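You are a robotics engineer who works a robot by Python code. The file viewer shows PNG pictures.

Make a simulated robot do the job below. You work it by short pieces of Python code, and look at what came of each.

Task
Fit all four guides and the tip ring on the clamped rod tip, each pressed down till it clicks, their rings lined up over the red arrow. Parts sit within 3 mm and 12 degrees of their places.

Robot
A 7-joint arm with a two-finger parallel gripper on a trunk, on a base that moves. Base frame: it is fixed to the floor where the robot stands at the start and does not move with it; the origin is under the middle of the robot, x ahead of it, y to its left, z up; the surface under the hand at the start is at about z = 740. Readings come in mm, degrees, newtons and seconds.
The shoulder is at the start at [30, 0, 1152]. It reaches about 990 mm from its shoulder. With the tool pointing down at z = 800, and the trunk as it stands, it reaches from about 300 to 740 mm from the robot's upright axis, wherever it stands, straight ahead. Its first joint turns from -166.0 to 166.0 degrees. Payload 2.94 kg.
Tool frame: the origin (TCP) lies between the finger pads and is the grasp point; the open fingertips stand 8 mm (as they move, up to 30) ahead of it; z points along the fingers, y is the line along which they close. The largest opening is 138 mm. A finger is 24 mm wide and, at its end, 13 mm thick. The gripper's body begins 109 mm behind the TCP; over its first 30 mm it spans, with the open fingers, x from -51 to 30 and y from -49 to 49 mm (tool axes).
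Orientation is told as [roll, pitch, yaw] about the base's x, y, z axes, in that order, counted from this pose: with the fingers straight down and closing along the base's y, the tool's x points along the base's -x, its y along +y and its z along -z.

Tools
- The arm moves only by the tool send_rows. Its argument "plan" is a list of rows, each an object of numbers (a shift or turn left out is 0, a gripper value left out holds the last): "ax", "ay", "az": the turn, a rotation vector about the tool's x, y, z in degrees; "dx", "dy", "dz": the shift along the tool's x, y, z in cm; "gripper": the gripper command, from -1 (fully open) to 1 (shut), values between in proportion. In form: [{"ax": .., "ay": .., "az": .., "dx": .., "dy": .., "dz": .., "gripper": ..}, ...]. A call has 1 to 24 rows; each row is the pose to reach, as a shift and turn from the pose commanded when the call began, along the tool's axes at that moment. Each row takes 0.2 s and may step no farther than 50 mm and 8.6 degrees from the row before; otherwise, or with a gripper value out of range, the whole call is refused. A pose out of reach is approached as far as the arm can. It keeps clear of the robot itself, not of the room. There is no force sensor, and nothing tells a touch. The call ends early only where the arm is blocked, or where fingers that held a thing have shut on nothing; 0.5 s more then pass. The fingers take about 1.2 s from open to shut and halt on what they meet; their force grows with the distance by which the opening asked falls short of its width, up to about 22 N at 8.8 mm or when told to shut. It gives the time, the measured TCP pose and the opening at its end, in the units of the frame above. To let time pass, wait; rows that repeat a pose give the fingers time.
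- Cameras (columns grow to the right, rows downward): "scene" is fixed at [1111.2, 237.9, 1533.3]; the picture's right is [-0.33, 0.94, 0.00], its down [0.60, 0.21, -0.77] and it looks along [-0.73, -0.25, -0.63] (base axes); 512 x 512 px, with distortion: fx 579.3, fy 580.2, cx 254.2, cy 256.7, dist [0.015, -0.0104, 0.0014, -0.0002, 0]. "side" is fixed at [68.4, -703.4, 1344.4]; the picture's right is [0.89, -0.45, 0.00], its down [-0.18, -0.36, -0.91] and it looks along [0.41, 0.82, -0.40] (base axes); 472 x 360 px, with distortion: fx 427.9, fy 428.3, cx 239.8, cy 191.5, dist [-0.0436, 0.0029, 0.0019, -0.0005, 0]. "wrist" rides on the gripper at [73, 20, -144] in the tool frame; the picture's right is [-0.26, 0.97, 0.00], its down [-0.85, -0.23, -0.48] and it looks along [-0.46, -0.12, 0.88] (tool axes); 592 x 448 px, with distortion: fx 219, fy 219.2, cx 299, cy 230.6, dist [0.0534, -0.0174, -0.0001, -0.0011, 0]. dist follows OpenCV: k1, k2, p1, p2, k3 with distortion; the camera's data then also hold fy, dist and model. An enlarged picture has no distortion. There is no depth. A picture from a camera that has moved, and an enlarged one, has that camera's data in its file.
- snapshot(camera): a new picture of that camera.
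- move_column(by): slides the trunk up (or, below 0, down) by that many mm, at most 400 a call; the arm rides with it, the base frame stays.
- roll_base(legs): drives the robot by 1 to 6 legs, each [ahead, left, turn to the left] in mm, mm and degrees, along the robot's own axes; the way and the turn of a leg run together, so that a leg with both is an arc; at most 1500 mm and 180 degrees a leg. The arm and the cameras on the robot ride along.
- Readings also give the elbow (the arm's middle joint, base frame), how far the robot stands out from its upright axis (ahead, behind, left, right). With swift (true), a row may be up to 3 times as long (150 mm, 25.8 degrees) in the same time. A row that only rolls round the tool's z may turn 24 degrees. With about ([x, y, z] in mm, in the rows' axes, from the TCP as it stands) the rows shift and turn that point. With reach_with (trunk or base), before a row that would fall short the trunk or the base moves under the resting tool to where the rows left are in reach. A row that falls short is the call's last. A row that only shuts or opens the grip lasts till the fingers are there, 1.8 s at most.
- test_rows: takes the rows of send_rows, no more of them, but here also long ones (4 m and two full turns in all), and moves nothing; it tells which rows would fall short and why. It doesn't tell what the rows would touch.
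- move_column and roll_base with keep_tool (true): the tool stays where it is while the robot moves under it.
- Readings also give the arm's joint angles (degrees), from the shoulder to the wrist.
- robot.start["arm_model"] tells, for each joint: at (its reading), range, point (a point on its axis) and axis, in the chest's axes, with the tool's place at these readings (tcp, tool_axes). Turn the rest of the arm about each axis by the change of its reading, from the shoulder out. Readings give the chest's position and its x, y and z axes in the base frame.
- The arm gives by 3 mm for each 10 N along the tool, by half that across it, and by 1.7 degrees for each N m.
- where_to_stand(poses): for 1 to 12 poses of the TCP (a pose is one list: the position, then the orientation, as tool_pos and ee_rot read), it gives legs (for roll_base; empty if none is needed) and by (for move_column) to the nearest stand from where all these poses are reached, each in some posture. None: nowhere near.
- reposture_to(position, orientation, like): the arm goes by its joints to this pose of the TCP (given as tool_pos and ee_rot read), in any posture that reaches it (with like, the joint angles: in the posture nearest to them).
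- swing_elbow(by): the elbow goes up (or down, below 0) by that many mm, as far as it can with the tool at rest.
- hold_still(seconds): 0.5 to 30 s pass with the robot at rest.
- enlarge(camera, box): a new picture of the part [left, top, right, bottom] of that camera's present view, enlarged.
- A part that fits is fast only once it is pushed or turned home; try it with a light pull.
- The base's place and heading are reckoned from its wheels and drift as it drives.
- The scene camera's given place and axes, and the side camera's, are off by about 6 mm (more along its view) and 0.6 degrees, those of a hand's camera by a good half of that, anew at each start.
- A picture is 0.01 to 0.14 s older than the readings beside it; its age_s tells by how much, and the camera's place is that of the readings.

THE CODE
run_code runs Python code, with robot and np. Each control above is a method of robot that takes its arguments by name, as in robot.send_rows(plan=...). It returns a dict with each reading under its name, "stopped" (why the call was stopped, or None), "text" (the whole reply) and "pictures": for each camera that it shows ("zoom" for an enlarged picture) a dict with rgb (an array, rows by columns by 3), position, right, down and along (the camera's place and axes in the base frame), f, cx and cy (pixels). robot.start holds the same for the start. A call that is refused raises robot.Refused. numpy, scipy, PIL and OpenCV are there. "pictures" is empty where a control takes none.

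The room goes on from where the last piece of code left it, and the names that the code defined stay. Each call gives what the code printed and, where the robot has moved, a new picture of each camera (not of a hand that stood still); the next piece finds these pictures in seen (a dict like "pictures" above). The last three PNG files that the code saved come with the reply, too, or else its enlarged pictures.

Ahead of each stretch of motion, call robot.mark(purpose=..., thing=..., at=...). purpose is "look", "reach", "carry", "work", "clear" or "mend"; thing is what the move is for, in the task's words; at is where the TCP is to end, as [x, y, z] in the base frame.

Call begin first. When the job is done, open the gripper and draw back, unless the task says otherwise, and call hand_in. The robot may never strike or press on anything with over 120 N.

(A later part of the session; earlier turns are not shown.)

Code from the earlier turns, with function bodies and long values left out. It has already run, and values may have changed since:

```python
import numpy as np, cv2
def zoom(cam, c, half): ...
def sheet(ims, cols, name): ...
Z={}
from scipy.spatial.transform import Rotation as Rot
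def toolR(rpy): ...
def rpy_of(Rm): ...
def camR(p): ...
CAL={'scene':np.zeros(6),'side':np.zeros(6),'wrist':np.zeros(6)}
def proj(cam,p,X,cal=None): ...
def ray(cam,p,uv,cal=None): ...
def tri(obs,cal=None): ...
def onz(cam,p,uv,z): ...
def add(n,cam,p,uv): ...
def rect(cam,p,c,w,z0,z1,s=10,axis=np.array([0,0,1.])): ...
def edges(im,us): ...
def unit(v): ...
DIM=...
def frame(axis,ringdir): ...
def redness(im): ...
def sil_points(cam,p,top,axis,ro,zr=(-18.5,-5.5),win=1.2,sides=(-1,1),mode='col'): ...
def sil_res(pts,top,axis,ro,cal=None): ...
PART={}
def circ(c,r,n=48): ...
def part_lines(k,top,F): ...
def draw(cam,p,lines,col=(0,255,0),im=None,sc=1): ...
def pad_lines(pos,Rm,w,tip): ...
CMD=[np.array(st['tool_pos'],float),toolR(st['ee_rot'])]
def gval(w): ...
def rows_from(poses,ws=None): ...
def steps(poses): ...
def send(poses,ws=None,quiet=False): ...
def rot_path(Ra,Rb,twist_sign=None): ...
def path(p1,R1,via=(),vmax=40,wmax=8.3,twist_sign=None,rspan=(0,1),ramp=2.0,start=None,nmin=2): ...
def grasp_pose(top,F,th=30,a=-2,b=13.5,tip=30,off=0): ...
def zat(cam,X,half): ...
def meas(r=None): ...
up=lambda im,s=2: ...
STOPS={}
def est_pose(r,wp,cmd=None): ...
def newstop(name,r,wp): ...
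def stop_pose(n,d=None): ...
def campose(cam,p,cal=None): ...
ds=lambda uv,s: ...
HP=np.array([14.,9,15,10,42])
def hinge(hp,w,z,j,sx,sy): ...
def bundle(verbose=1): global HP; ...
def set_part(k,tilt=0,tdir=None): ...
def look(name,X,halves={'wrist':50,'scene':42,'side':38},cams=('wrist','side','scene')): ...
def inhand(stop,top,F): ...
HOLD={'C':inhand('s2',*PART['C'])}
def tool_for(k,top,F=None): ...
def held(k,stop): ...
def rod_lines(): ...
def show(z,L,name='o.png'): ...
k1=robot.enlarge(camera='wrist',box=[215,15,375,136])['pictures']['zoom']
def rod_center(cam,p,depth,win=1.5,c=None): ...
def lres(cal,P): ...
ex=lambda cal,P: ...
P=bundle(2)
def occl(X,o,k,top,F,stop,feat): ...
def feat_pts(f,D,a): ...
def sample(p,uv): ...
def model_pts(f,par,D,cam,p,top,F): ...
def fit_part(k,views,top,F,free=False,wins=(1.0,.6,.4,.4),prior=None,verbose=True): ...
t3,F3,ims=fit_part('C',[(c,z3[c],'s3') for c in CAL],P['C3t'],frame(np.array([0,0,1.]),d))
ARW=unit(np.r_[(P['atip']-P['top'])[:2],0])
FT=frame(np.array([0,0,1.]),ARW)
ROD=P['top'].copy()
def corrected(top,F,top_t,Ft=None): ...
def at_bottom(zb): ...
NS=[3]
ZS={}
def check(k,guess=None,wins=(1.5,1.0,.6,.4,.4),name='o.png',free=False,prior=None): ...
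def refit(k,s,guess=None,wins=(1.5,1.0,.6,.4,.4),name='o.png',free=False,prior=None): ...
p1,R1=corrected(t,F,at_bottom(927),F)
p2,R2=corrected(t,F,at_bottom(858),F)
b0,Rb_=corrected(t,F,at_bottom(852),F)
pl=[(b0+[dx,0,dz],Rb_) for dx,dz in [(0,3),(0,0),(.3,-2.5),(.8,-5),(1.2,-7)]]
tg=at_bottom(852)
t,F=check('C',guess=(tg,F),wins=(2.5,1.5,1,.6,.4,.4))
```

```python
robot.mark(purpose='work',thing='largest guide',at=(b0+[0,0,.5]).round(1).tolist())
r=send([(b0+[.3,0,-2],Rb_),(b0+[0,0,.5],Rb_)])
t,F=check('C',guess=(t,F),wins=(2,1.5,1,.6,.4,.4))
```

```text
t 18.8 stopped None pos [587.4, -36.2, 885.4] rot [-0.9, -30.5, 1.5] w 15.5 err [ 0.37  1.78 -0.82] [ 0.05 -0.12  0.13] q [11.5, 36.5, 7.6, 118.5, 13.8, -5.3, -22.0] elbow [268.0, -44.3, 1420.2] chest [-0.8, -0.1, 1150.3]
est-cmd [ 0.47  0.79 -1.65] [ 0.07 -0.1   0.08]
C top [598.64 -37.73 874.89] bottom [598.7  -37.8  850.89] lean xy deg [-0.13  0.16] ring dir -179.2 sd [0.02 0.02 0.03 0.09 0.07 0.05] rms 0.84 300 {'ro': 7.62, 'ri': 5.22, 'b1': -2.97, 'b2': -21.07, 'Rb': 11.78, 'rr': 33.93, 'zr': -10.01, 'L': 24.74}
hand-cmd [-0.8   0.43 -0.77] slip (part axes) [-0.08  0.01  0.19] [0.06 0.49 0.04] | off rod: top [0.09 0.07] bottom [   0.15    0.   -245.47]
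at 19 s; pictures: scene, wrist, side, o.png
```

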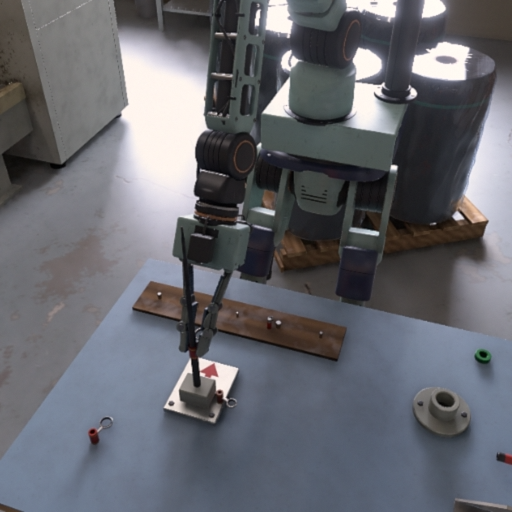

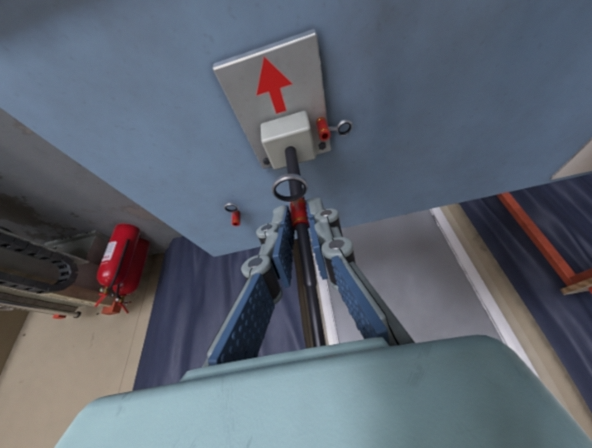

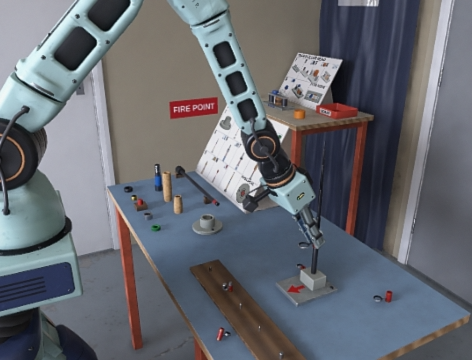

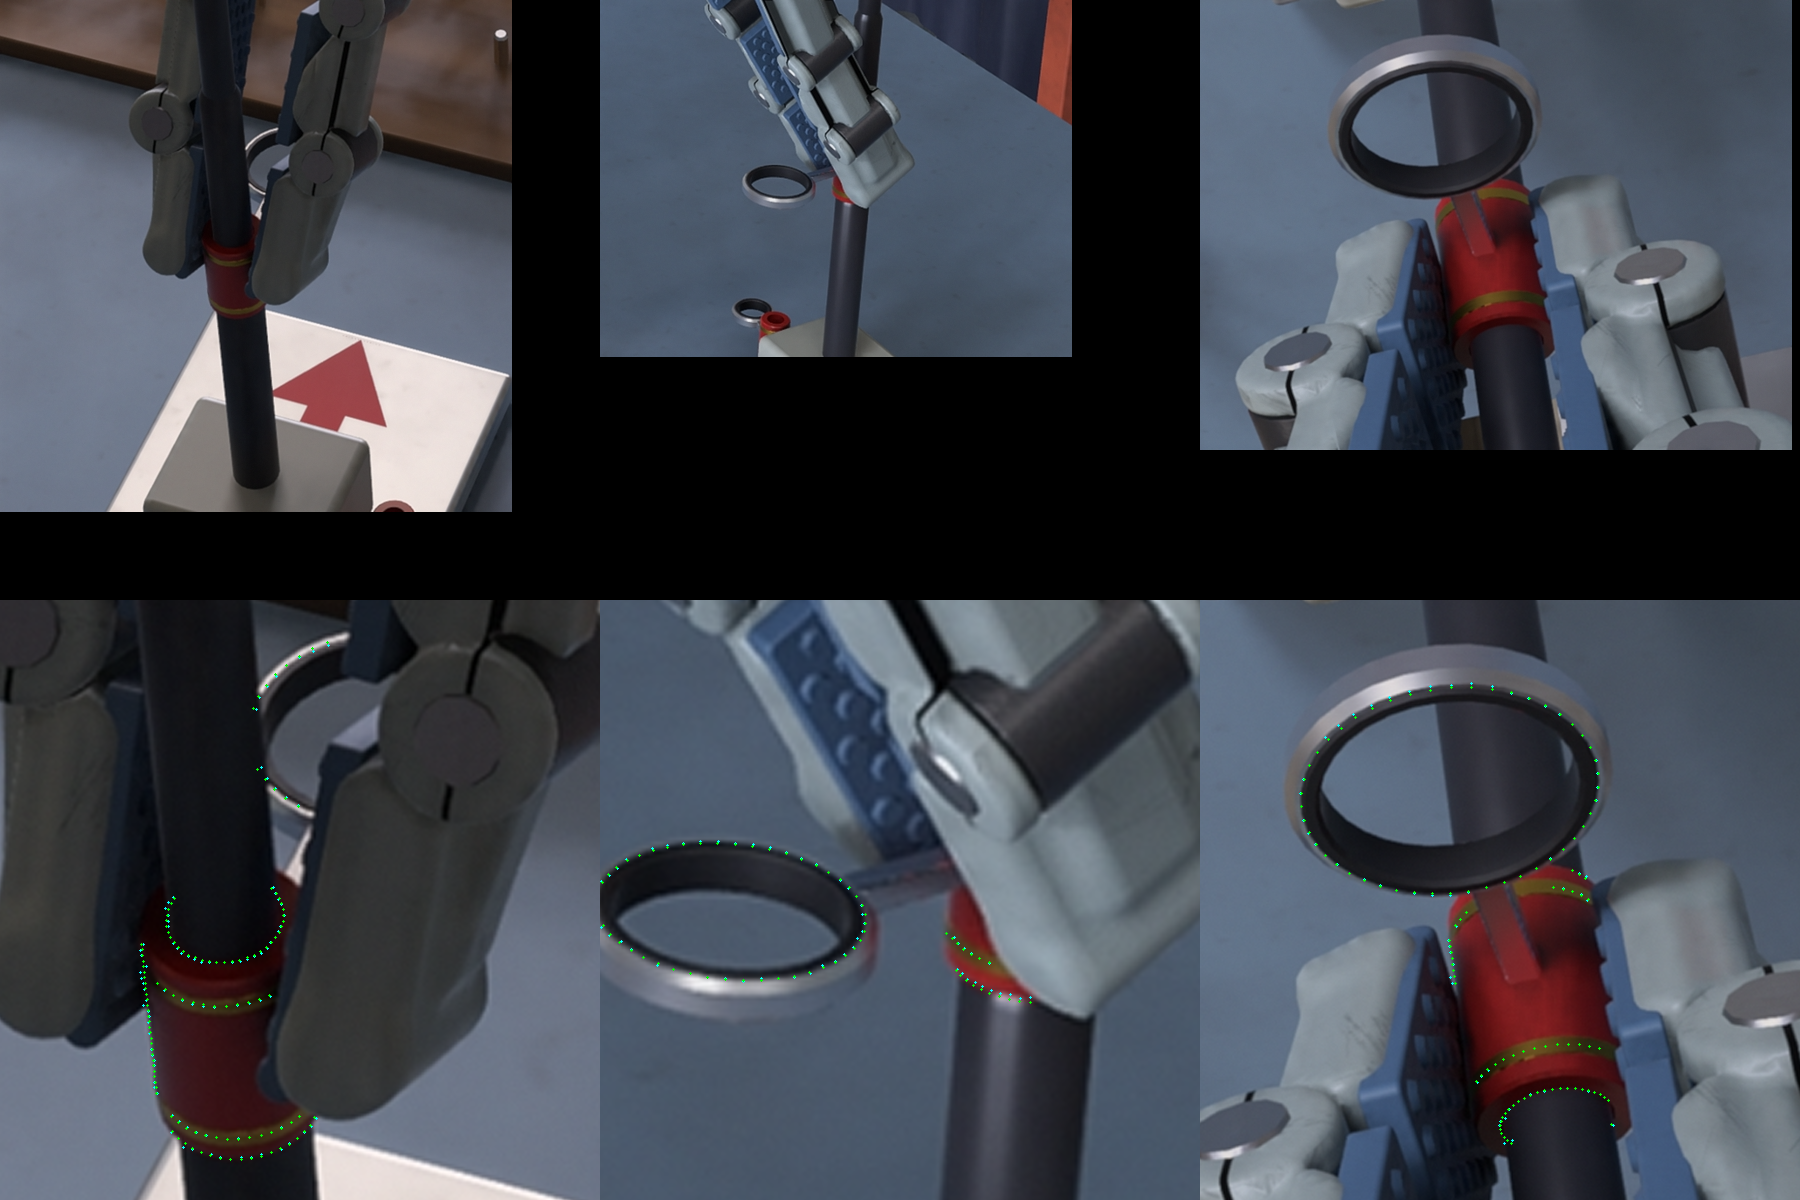

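```python
DONE={'C':(t,F)}
def boxpts(x,y,z,s=5):
    g=[np.linspace(a,b,max(2,int((b-a)/s)+1)) for a,b in(x,y,z)]; G=np.stack(np.meshgrid(*g,indexing='ij'),-1)
    m=np.ones(G.shape[:3],bool); m[1:-1,1:-1,1:-1]=False; return G[m]
def hand_pts(w):
    return {'fing':np.vstack([boxpts((-12,12),(w/2,w/2+15),(-5,28),3),boxpts((-12,12),(-w/2-15,-w/2),(-5,28),3),boxpts((-14,14),(w/2,w/2+25),(-109,-2)),boxpts((-14,14),(-w/2-25,-w/2),(-109,-2))]),
     'body':boxpts((-51,32),(-49,49),(-175,-105),8),'cam':boxpts((55,100),(0,45),(-178,-135),8),'wrist':boxpts((-42,42),(-55,55),(-312,-175),10)}
def obst_dist(X):
    d={}
    dz=np.clip(X[:,2]-ROD[2],0,None); rad=np.interp(ROD[2]-X[:,2],[0,250],[2,6.1])
    d['rod']=(np.hypot(np.linalg.norm(X[:,:2]-ROD[:2],axis=1),dz)-rad).min()
    for k,(t,F) in DONE.items():
        q=(X-t)@F; D=DIM[k]
        d['ring'+k]=np.hypot(np.clip(np.hypot(q[:,0]-D['rr'],q[:,1])-D['R'],0,None),np.clip(abs(q[:,2]+12)-2,0,None)).min()
    d['block']=np.linalg.norm(np.clip(abs(X-[ROD[0],ROD[1],760])-[19,25,21],0,None),axis=1).min()
    d['table']=X[:,2].min()-741
    return d
def clearance(pl,ws):
    q=[tuple(CMD)]+list(pl); ws=[ws[0]]+list(ws)
    for i in range(1,len(q)):
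        best=(1e9,)
        for s in(.33,.66,1):
            p=q[i-1][0]*(1-s)+q[i][0]*s; Rm=rot_path(q[i-1][1],q[i][1])(s)
            for n,X in hand_pts(ws[i]).items():
                for o,d in obst_dist(p+X@Rm.T).items(): best=min(best,(round(d,1),n,o))
        print(i,q[i][0].round(0),rpy_of(q[i][1]).round(0),best)
set_part('E')
tE,FE,_=fit_part('E',[(c,Z['E',c],None) for c in CAL]+[('wrist',k1,None)],*PART['E'])
PART['E']=(tE,frame(np.array([0,0,1.]),FE[:,0]))
gp,gR=grasp_pose(*PART['E'],tip=27.5); pre=gp-28*gR[:,2]
c0=CMD[0]
pl=path(pre,gR,via=[c0+[-42,0,50],c0+[-55,-125,50],pre-70*gR[:,2]+[0,-12,0]],vmax=35,ramp=2.5)
clearance(pl,[32]*len(pl)); print(robot.test_rows(plan=rows_from(pl))['text'])
```

```text
E top [ 721.16 -157.53  764.82] bottom [ 721.26 -157.42  740.82] lean xy deg [-0.24 -0.25] ring dir 169.3 sd [0.01 0.02 0.02 0.07 0.06 0.05] rms 0.84 772 {'ro': 6.57, 'ri': 4.15, 'b1': -2.96, 'b2': -20.94, 'Rb': 9.21, 'rr': 27.99, 'zr': -9.94, 'L': 24.54}
1 [581. -38. 893.] [ -1. -30.   1.] (9.7, 'fing', 'rod')
2 [567. -43. 910.] [ -1. -30.   0.] (7.3, 'fing', 'rod')
3 [549. -61. 929.] [ -1. -30.  -1.] (8.5, 'fing', 'rod')
4 [540. -91. 936.] [ -1. -30.  -2.] (22.5, 'fing', 'rod')
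5 [ 539. -124.  935.] [ -1. -30.  -3.] (42.9, 'fing', 'rod')
6 [ 553. -150.  924.] [ -0. -30.  -4.] (63.5, 'fing', 'rod')
7 [ 580. -160.  908.] [ -0. -30.  -5.] (72.2, 'body', 'rod')
8 [ 608. -160.  891.] [ -0. -30.  -6.] (67.4, 'body', 'rod')
9 [ 634. -159.  872.] [ -0. -30.  -7.] (56.8, 'wrist', 'rod')
10 [ 658. -157.  850.] [ -0. -30.  -9.] (50.2, 'wrist', 'rod')
11 [ 679. -155.  826.] [ -0. -30. -10.] (42.9, 'wrist', 'rod')
12 [ 691. -153.  807.] [ -0. -30. -10.] (34.5, 'cam', 'ringC')
13 [ 696. -153.  799.] [  0. -30. -11.] (28.1, 'fing', 'table')
every row is in reach
at 19 s; pictures: scene, wrist, side
```

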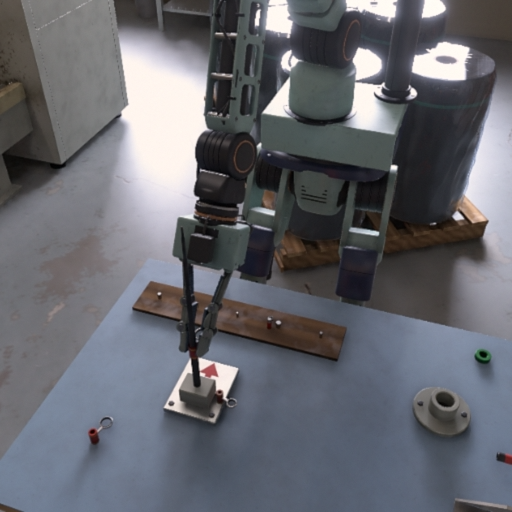

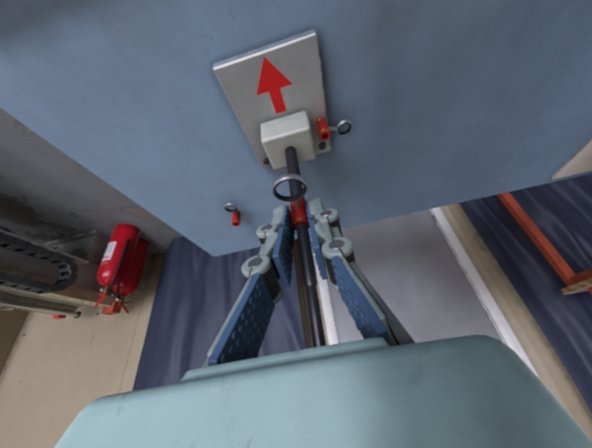

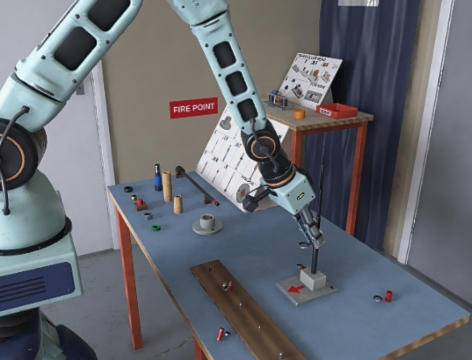

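```python
robot.mark(purpose='clear',thing='largest guide',at=(CMD[0]-[0,0,1.6]).round(1).tolist())
n0=(CMD[0]-[0,0,1.6],CMD[1]); r=send([n0,n0],[None,32])
gp,gR=grasp_pose(*PART['E'],tip=27.5,off=4); pre=gp-28*gR[:,2]; c0=CMD[0]
robot.mark(purpose='reach',thing='second guide',at=gp.round(1).tolist())
pl=path(pre,gR,via=[c0+[-55,0,50],c0+[-60,-125,50],pre-70*gR[:,2]+[0,-12,0]],vmax=35,ramp=2.5)
r=send(pl)
z=look('e0',PART['E'][0]+[-10,0,-5]); ze0=z
t_,F_,ims=fit_part('E',[(c,z[c],'e0') for c in('scene','side')],*PART['E'])
tp,tR=stop_pose('e0')
def hinge_lines(s,zz=-9.1):
    tp,tR=stop_pose(s); return [tp+(hinge(HP,STOPS[s]['w'],zz,0,sx,sy)+circ([0,0,0],3.7)[:,[2,0,1]])@tR.T for sx in(-1,1) for sy in(-1,1)]
show(z,part_lines('E',*PART['E'])+hinge_lines('e0'))
```

```text
t 19.5 stopped None pos [586.5, -38.8, 883.8] rot [-0.8, -30.4, 1.6] w 31.9 err [-0.53 -0.82 -0.82] [ 0.13 -0.02  0.28] q [11.5, 36.7, 7.6, 118.4, 13.8, -5.4, -22.0] elbow [269.3, -42.4, 1420.1] chest [-1.2, 0.0, 1150.6]
t 22.6 stopped None pos [697.0, -155.4, 800.7] rot [-0.2, -30.1, -6.1] w 31.9 err [ 1.41 -0.89  1.31] [-0.18 -0.08  0.53] q [18.3, 59.2, 5.2, 87.2, 8.3, 4.0, -18.6] elbow [340.2, -100.2, 1306.9] chest [-1.2, 0.0, 1150.6]
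est-cmd [ 1.73 -1.1   0.17] [-0.18 -0.07  0.39]
E top [ 721.1  -157.59  764.82] bottom [ 721.29 -157.49  740.82] lean xy deg [-0.46 -0.23] ring dir 168.8 sd [0.02 0.03 0.03 0.12 0.1  0.16] rms 0.58 253 {'ro': 6.59, 'ri': 4.17, 'b1': -2.96, 'b2': -20.93, 'Rb': 9.22, 'rr': 28.0, 'zr': -9.95, 'L': 24.52}
at 23 s; pictures: scene, wrist, side, o.png
```

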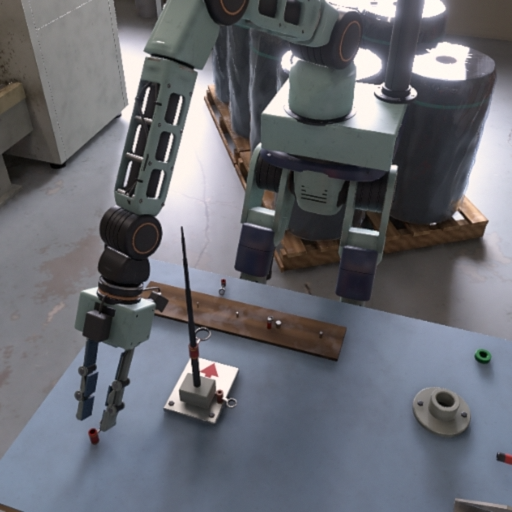

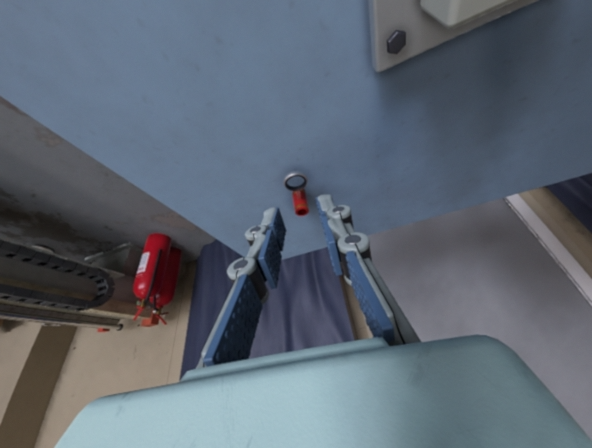

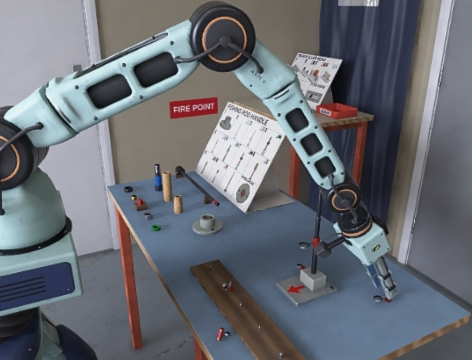

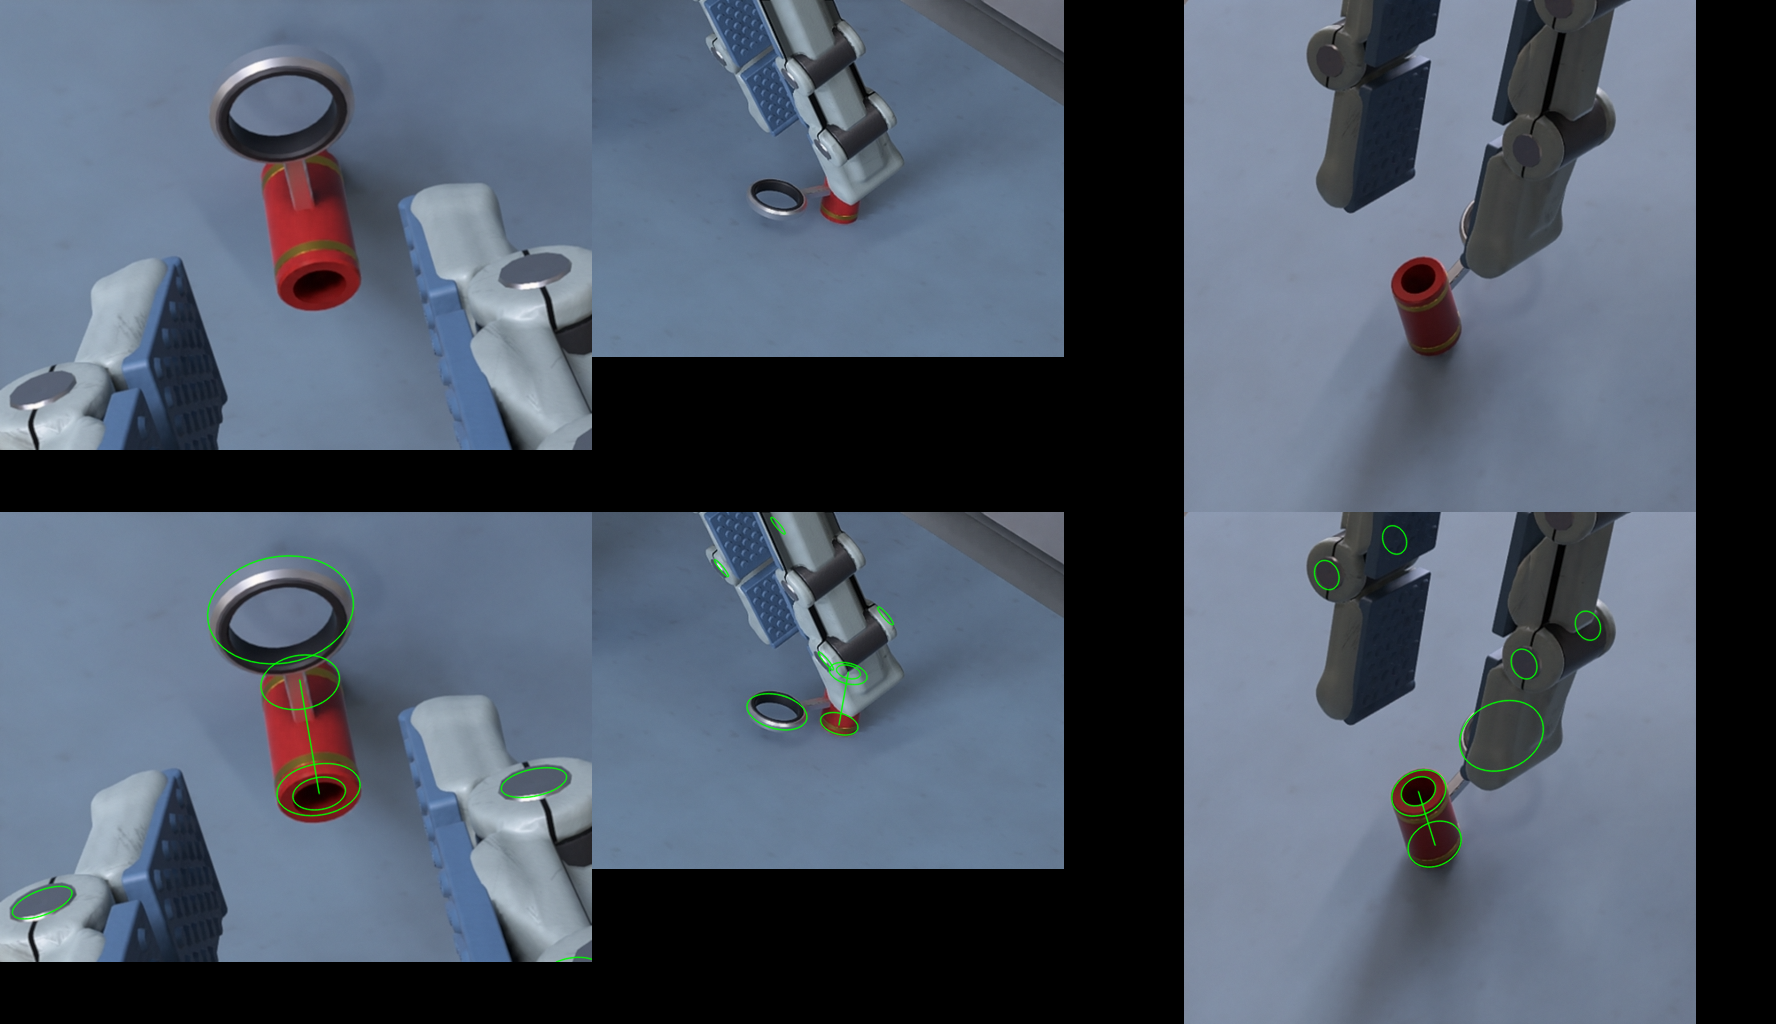

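```python
def settle(k,s,z):
    t,F=PART[k]; STOPS[s]['d'][:]=0
    tw,Fw,ims=fit_part(k,[('wrist',z['wrist'],s)],t,F,wins=(1.5,1,.6,.4,.4),prior=lambda a,b:np.r_[Rot.from_matrix(b@F.T).as_rotvec(degrees=True)/.3,(a-t)@unit(t-campose('wrist',z['wrist'])[0])/.05])
    STOPS[s]['d'][:3]+=(t-12*F[:,2])-(tw-12*Fw[:,2])
    off=stop_pose(s)[0]-CMD[0]; print('hand-cmd',off.round(2)); return off
off=settle('E','e0',ze0); assert np.linalg.norm(off)<3
pl=path(gp-off,gR,vmax=12); n=len(pl)
r=send(pl+[pl[-1]],list(np.linspace(32,24,n+1)[1:])+[0])
z=look('e1',PART['E'][0]+[-10,0,-10]); settle('E','e1',z)
HOLD['E']=inhand('e1',*PART['E']); print(HOLD['E'])
show(z,part_lines('E',*PART['E']))
OFFTOP=np.array([0.1,-1.2,-0.3])
hp,hR=tool_for('E',at_bottom(ROD[2]+7)); hp=hp-OFFTOP; c0=CMD[0]
pl=path(hp,hR,via=[c0+[0,-5,130],c0+[-30,-5,330],hp+[25,-40,40]],vmax=42,ramp=2.5,rspan=(.1,.95))
clearance(pl,[14]*len(pl)); print(robot.test_rows(plan=rows_from(pl))['text'])
```

```text
E top [ 721.64 -157.7   765.51] bottom [ 721.89 -157.78  741.51] lean xy deg [-0.59  0.19] ring dir 169.5 sd [0.04 0.02 0.03 0.09 0.12 0.06] rms 0.73 189 {'ro': 6.57, 'ri': 4.16, 'b1': -2.97, 'b2': -20.94, 'Rb': 9.27, 'rr': 27.99, 'zr': -9.94, 'L': 24.53}
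hand-cmd [ 1.13 -0.88 -0.52]
t 24.3 stopped None pos [709.3, -156.1, 775.1] rot [0.0, -29.9, -6.7] w 13.8 err [ 0.94 -0.84 -0.55] [0.01 0.1  0.03] q [17.7, 63.6, 4.9, 82.4, 8.4, 4.7, -18.2] elbow [351.2, -100.8, 1280.2] chest [-1.1, 0.0, 1150.6]
est-cmd [ 1.62 -1.27 -0.62] [0.11 0.04 0.04]
E top [ 721.16 -157.59  764.81] bottom [ 721.27 -157.81  740.81] lean xy deg [-0.28  0.51] ring dir 169.8 sd [0.04 0.03 0.03 0.12 0.13 0.07] rms 0.98 143 {'ro': 6.59, 'ri': 4.14, 'b1': -2.96, 'b2': -20.93, 'Rb': 9.22, 'rr': 27.96, 'zr': -9.91, 'L': 24.53}
hand-cmd [ 1.56 -1.09 -0.61]
(array([-4.68580185,  0.12991723, 14.49730803]), array([[ 0.86438799,  0.06013885, -0.4992161 ],
       [ 0.07046582, -0.99751249,  0.00184399],
       [-0.4978634 , -0.03677159, -0.86647555]]))
1 [ 708. -156.  787.] [  0. -30.  -7.] (8.2, 'fing', 'table')
2 [ 708. -157.  815.] [  0. -30.  -7.] (25.3, 'fing', 'table')
3 [ 707. -158.  857.] [  0. -30.  -6.] (47.1, 'wrist', 'rod')
4 [ 705. -159.  898.] [  0. -30.  -5.] (51.4, 'wrist', 'rod')
5 [ 701. -160.  940.] [  0. -30.  -4.] (55.4, 'wrist', 'rod')
6 [ 697. -160.  981.] [  0. -30.  -2.] (59.4, 'wrist', 'rod')
7 [ 691. -160. 1022.] [  0. -30.  -1.] (68.0, 'body', 'rod')
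8 [ 682. -156. 1063.] [  0. -30.  -0.] (70.8, 'body', 'rod')
9 [ 670. -146. 1101.] [  0. -30.   1.] (83.6, 'body', 'rod')
10 [ 652. -127. 1133.] [  0. -30.   2.] (75.0, 'fing', 'rod')
11 [ 630. -100. 1155.] [  0. -30.   3.] (57.3, 'fing', 'rod')
12 [ 606.  -67. 1157.] [  0. -30.   4.] (30.4, 'fing', 'rod')
13 [ 592.  -45. 1145.] [  0. -30.   5.] (16.7, 'fing', 'rod')
14 [ 587.  -38. 1138.] [  0. -30.   5.] (12.9, 'fing', 'rod')
every row is in reach
at 24 s; pictures: scene, wrist, side, o.png
```

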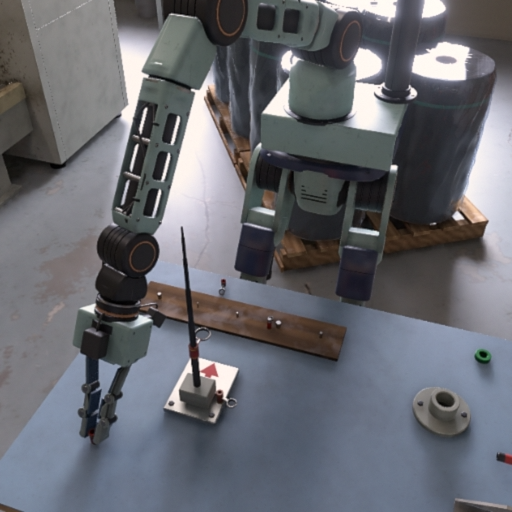

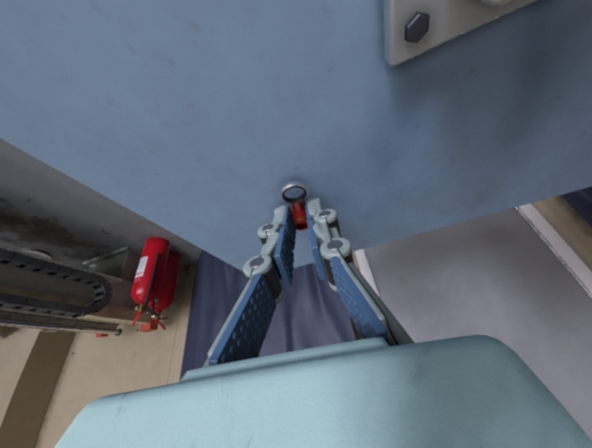

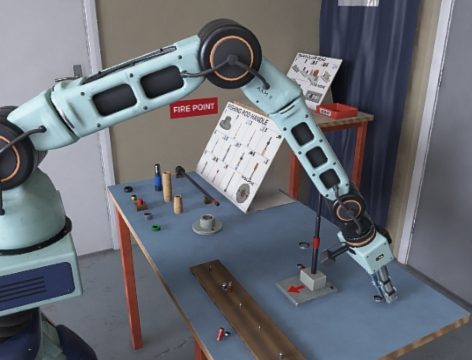

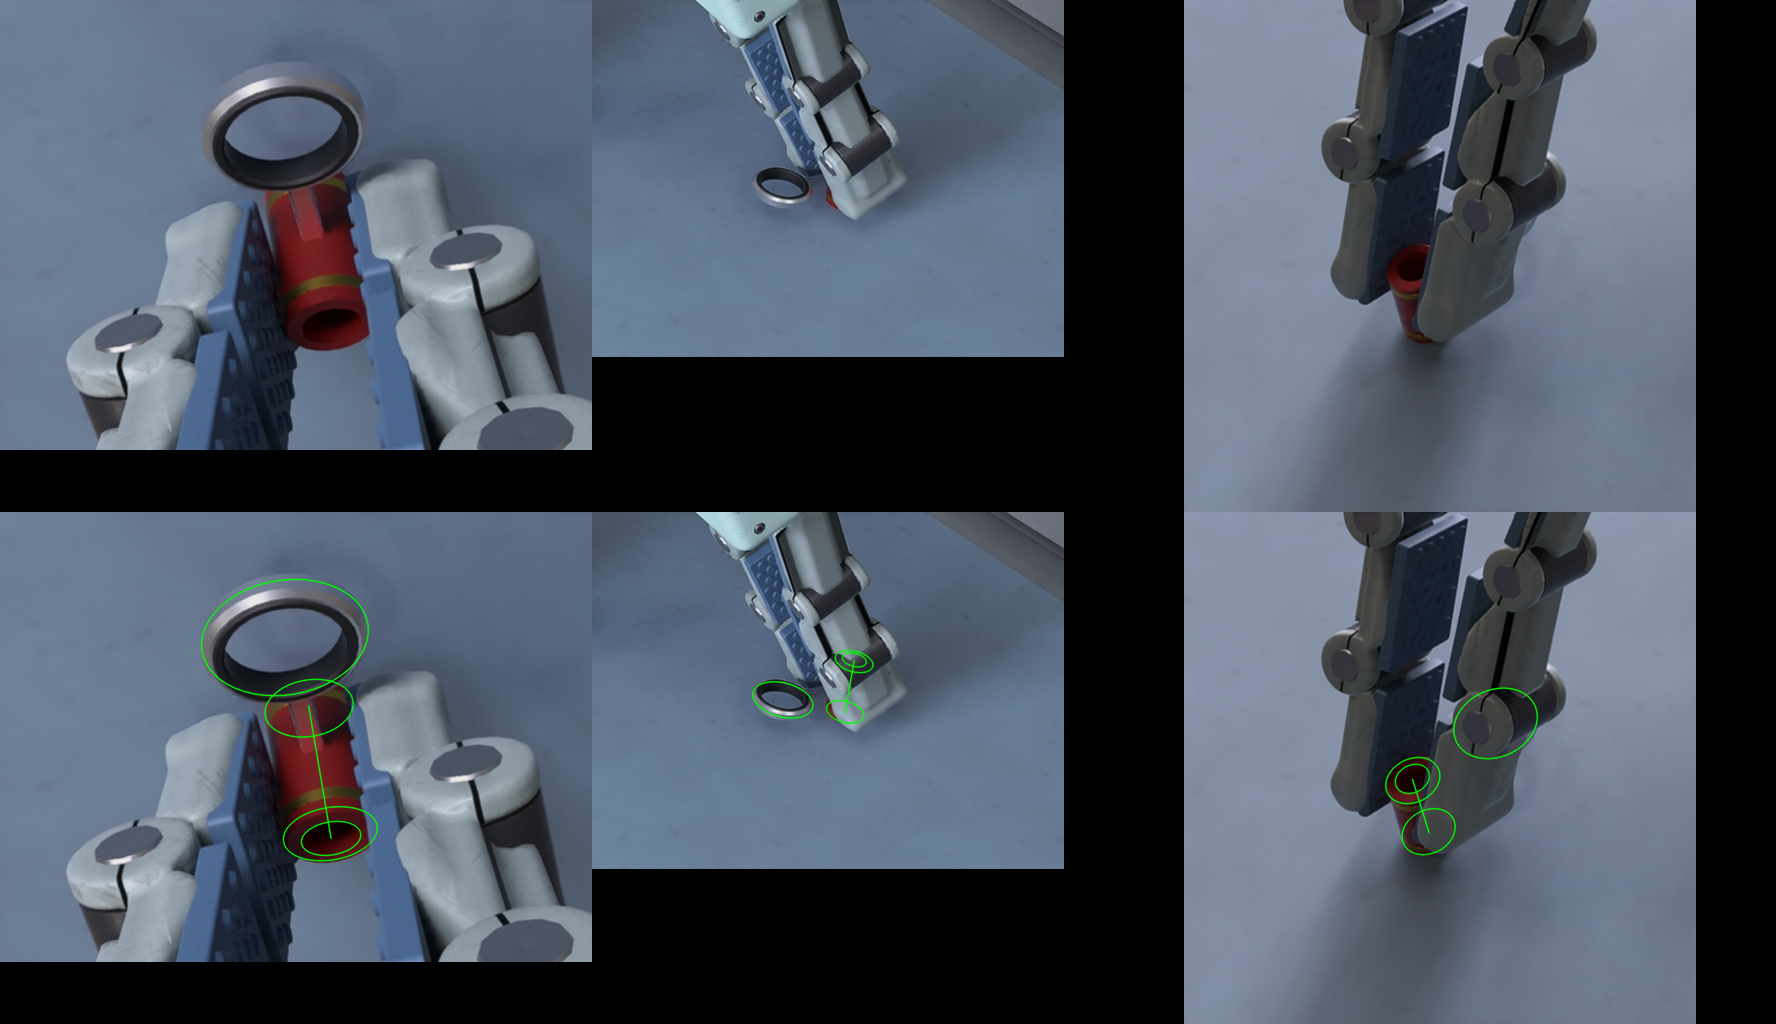

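```python
robot.mark(purpose='carry',thing='second guide',at=hp.round(1).tolist())
r=send(pl)
t,F=check('E',wins=(2.5,1.5,1,.6,.4,.4))
```

```text
t 27.6 stopped None pos [586.0, -37.4, 1138.6] rot [0.2, -29.8, 4.7] w 13.8 err [-1.2   0.3   0.72] [ 0.06  0.15 -0.01] q [12.3, 10.2, 6.1, 106.5, 8.3, 34.3, -16.9] elbow [127.0, -16.2, 1502.3] chest [0.4, -1.0, 1153.1]
est-cmd [ 0.22 -0.01  0.43] [0.1  0.18 0.01]
E top [ 599.4   -36.79 1127.03] bottom [ 599.58  -36.96 1103.03] lean xy deg [-0.41  0.4 ] ring dir -178.7 sd [0.02 0.02 0.02 0.09 0.07 0.06] rms 0.85 348 {'ro': 6.62, 'ri': 4.15, 'b1': -2.95, 'b2': -20.94, 'Rb': 9.21, 'rr': 27.94, 'zr': -9.93, 'L': 24.45}
hand-cmd [ 1.01 -0.3  -0.58] slip (part axes) [ 0.02 -0.09 -0.02] [0.51 0.58 0.48] | off rod: top [0.86 1.01] bottom [1.03 0.84 6.67]
at 28 s; pictures: scene, wrist, side, o.png
```

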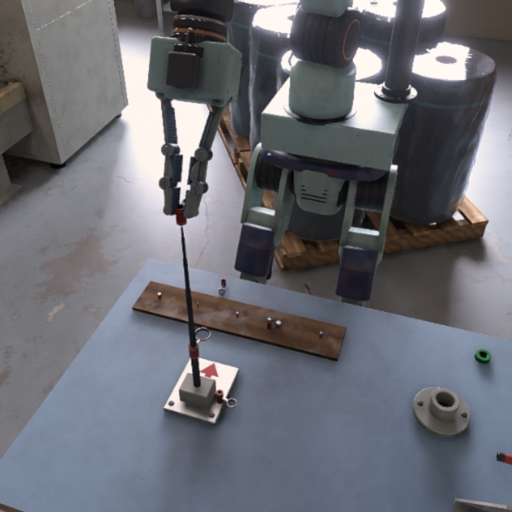

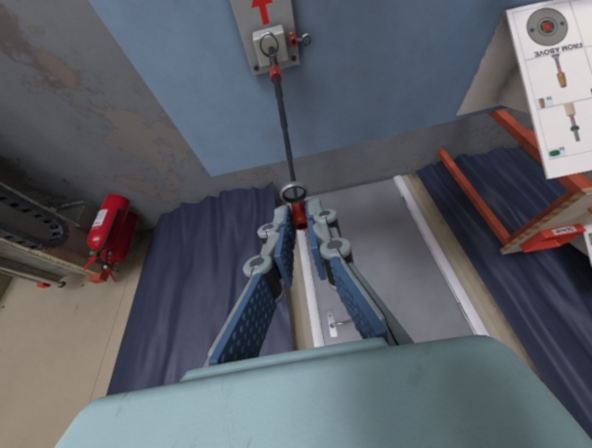

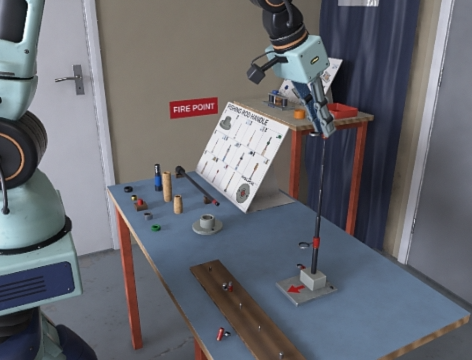

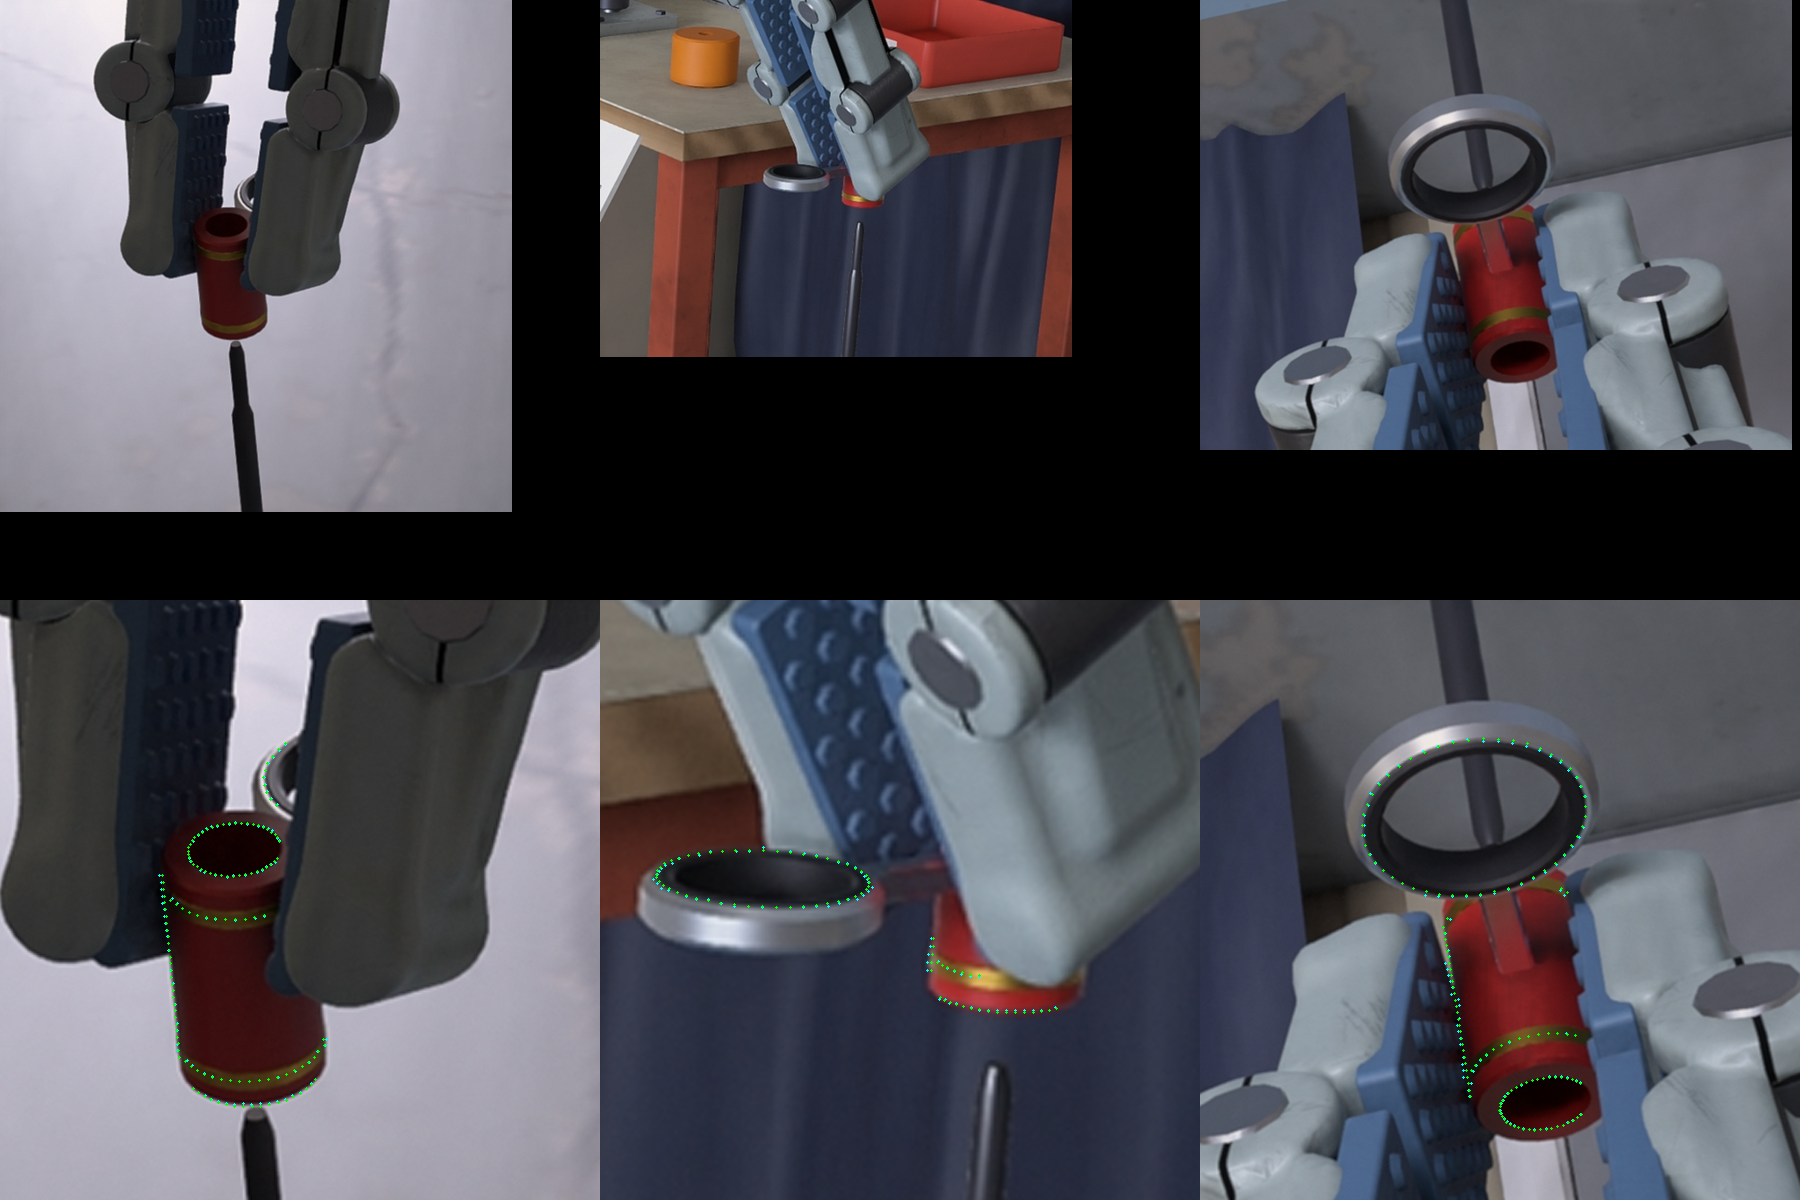

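```python
p1,R1=corrected(t,F,at_bottom(ROD[2]+2)); p2,R2=corrected(t,F,at_bottom(994)+[.5,-.3,0])
robot.mark(purpose='carry',thing='second guide',at=(p2-[0,0,70]).round(1).tolist())
pl=[(p1,R1)]+path(p2,R2,vmax=18,ramp=2.5,start=(p1,R1))
r=send(pl); t,F=check('E')
```

```text
t 29.8 stopped None pos [586.5, -40.1, 1028.8] rot [1.0, -29.7, 3.9] w 13.8 err [-0.42 -1.12 -0.14] [ 0.34 -0.11  0.08] q [14.1, 18.9, 8.2, 114.8, 11.9, 17.8, -21.6] elbow [173.8, -29.3, 1482.2] chest [0.5, -1.1, 1153.1]
est-cmd [-0.16 -0.73  0.16] [ 0.28 -0.13  0.  ]
E top [ 598.3   -38.18 1019.17] bottom [598.41 -38.17 995.17] lean xy deg [-0.26 -0.01] ring dir -179.2 sd [0.02 0.02 0.02 0.09 0.08 0.06] rms 0.81 316 {'ro': 6.6, 'ri': 4.19, 'b1': -2.97, 'b2': -20.94, 'Rb': 9.22, 'rr': 27.96, 'zr': -9.9, 'L': 24.5}
hand-cmd [ 0.15 -0.45  0.52] slip (part axes) [-0.05 -0.03 -0.  ] [ 0.16 -0.05  0.01] | off rod: top [-0.25 -0.38] bottom [  -0.14   -0.37 -101.2 ]
at 30 s; pictures: scene, wrist, side, o.png
```

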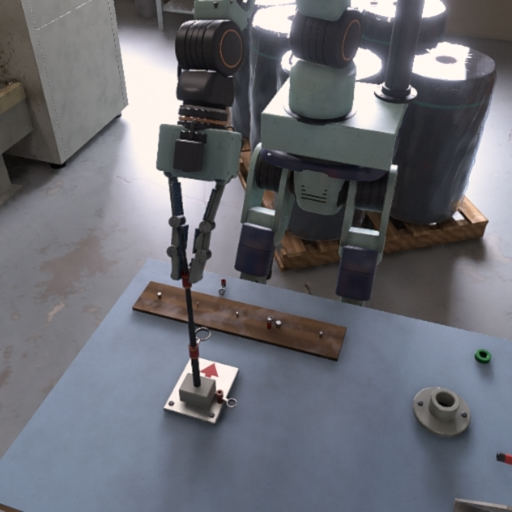

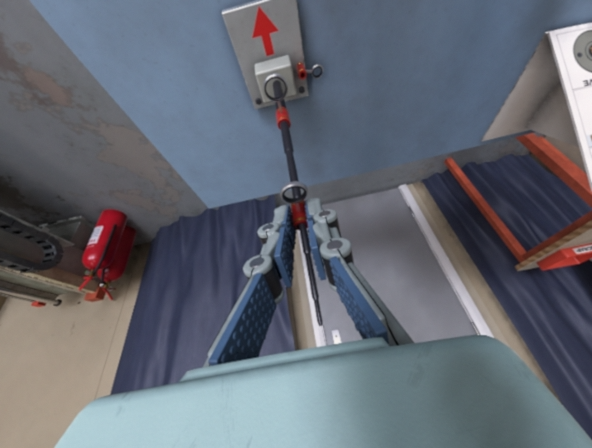

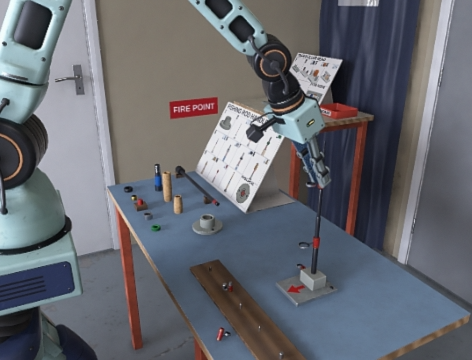

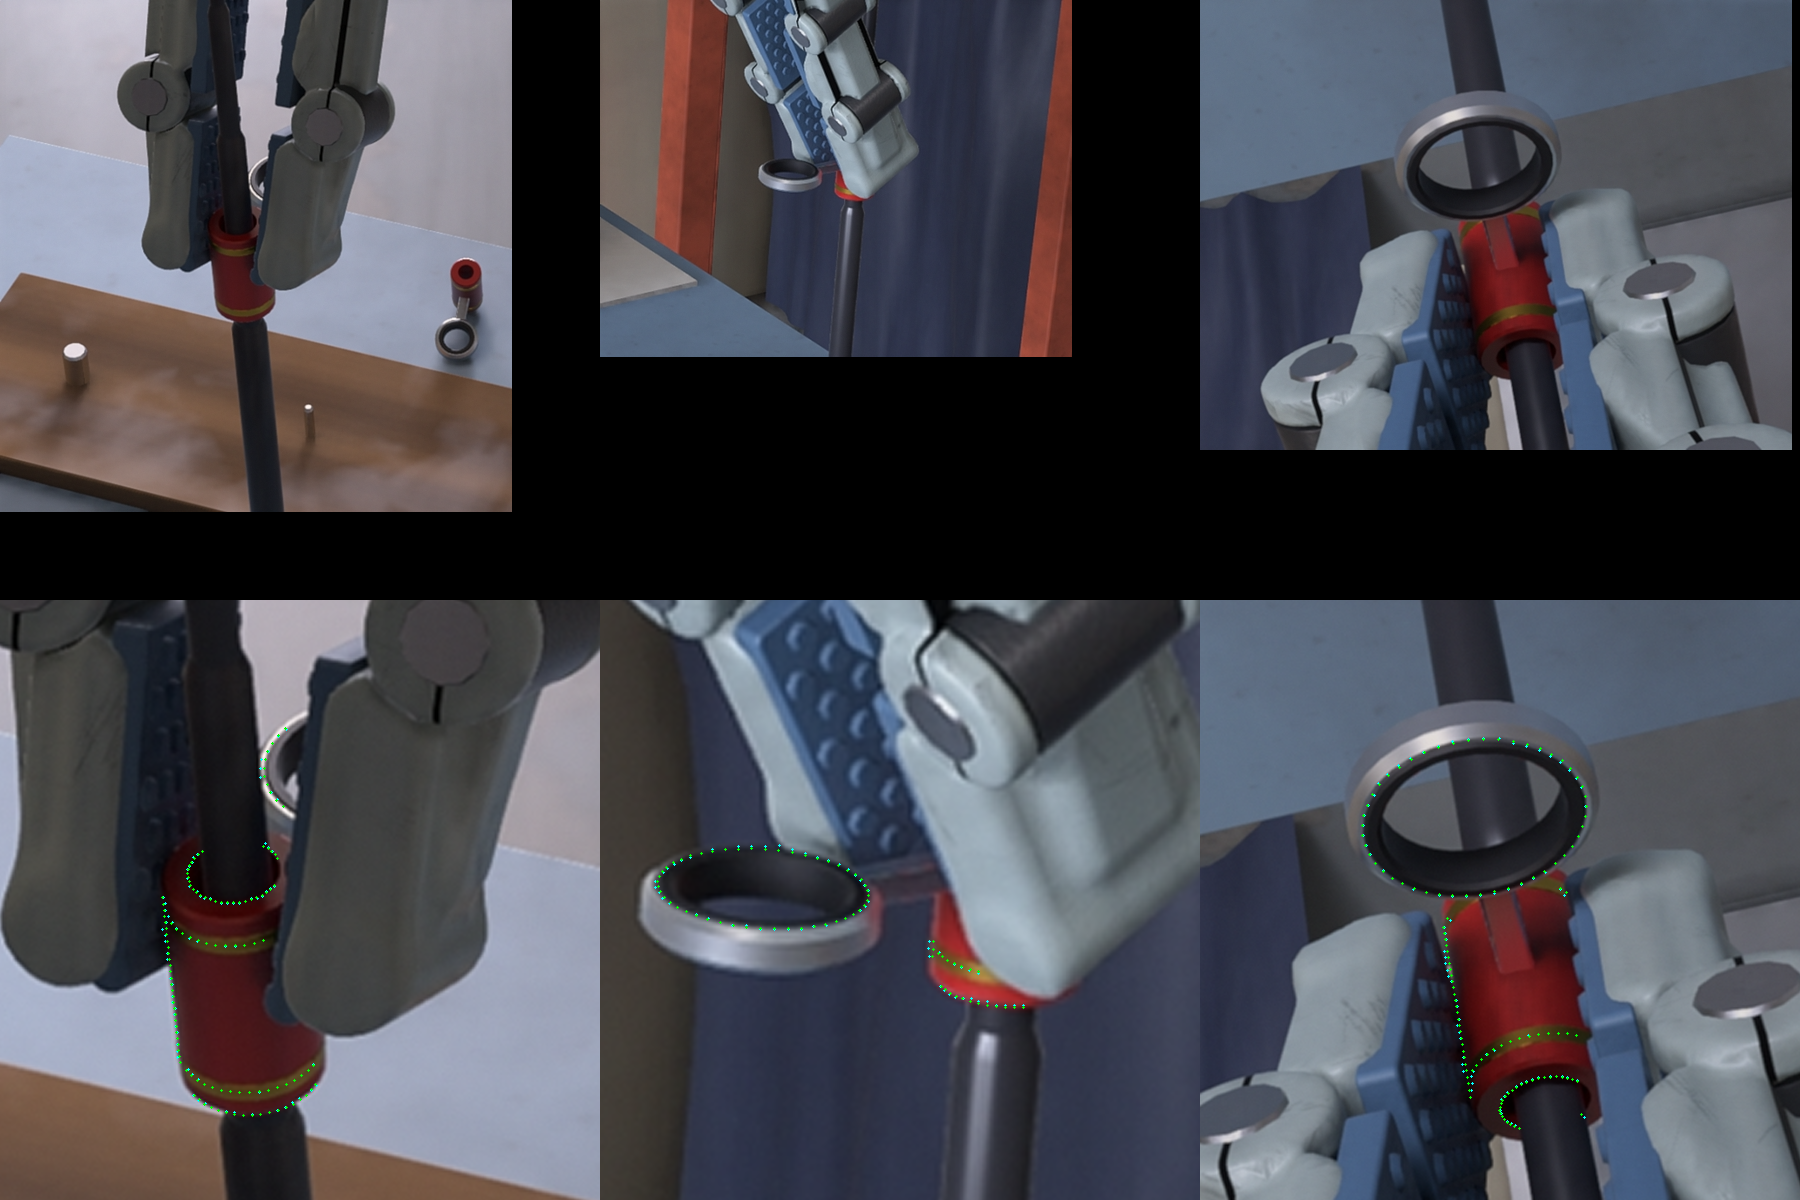

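```python
def slide_press(k,name,t,F,z_in,seat,over=6.,vmax=12):
    p1,R1=corrected(t,F,at_bottom(z_in)); b0,_=corrected(t,F,at_bottom(seat))
    robot.mark(purpose='work',thing=name,at=b0.round(1).tolist())
    pl=[(p1,R1)]+path(b0+[0,0,3],R1,vmax=vmax,ramp=2.5,start=(p1,R1))+[(b0+[dx,0,dz],R1) for dx,dz in [(0,.5),(.3,-over*.3),(.8,-over*.68),(1.2,-over)]]
    send(pl); return b0,R1
b0,Rb_=slide_press('E','second guide',t,F,991.5,924.2)
t,F=check('E',wins=(2.5,1.5,1,.6,.4,.4))
```

```text
t 32.7 stopped None pos [588.0, -39.5, 958.3] rot [0.4, -29.7, 4.1] w 13.8 err [-0.41 -0.9   6.28] [-0.17 -0.4  -0.02] q [15.4, 27.5, 10.2, 116.9, 12.0, 7.1, -23.2] elbow [220.5, -45.7, 1455.0] chest [-1.9, 0.4, 1152.1]
est-cmd [ 0.16 -0.85  6.17] [-0.06 -0.36 -0.09]
E top [598.58 -37.8  949.67] bottom [598.7  -37.8  925.67] lean xy deg [-0.29  0.01] ring dir -179.6 sd [0.02 0.02 0.03 0.1  0.08 0.06] rms 0.81 289 {'ro': 6.61, 'ri': 4.2, 'b1': -2.97, 'b2': -20.93, 'Rb': 9.26, 'rr': 28.01, 'zr': -9.92, 'L': 24.53}
hand-cmd [-1.71 -0.09  7.02] slip (part axes) [-0.66  0.28  0.92] [-0.33  0.07 -0.23] | off rod: top [0.03 0.01] bottom [   0.15    0.   -170.69]
at 33 s; pictures: scene, wrist, side, o.png
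```

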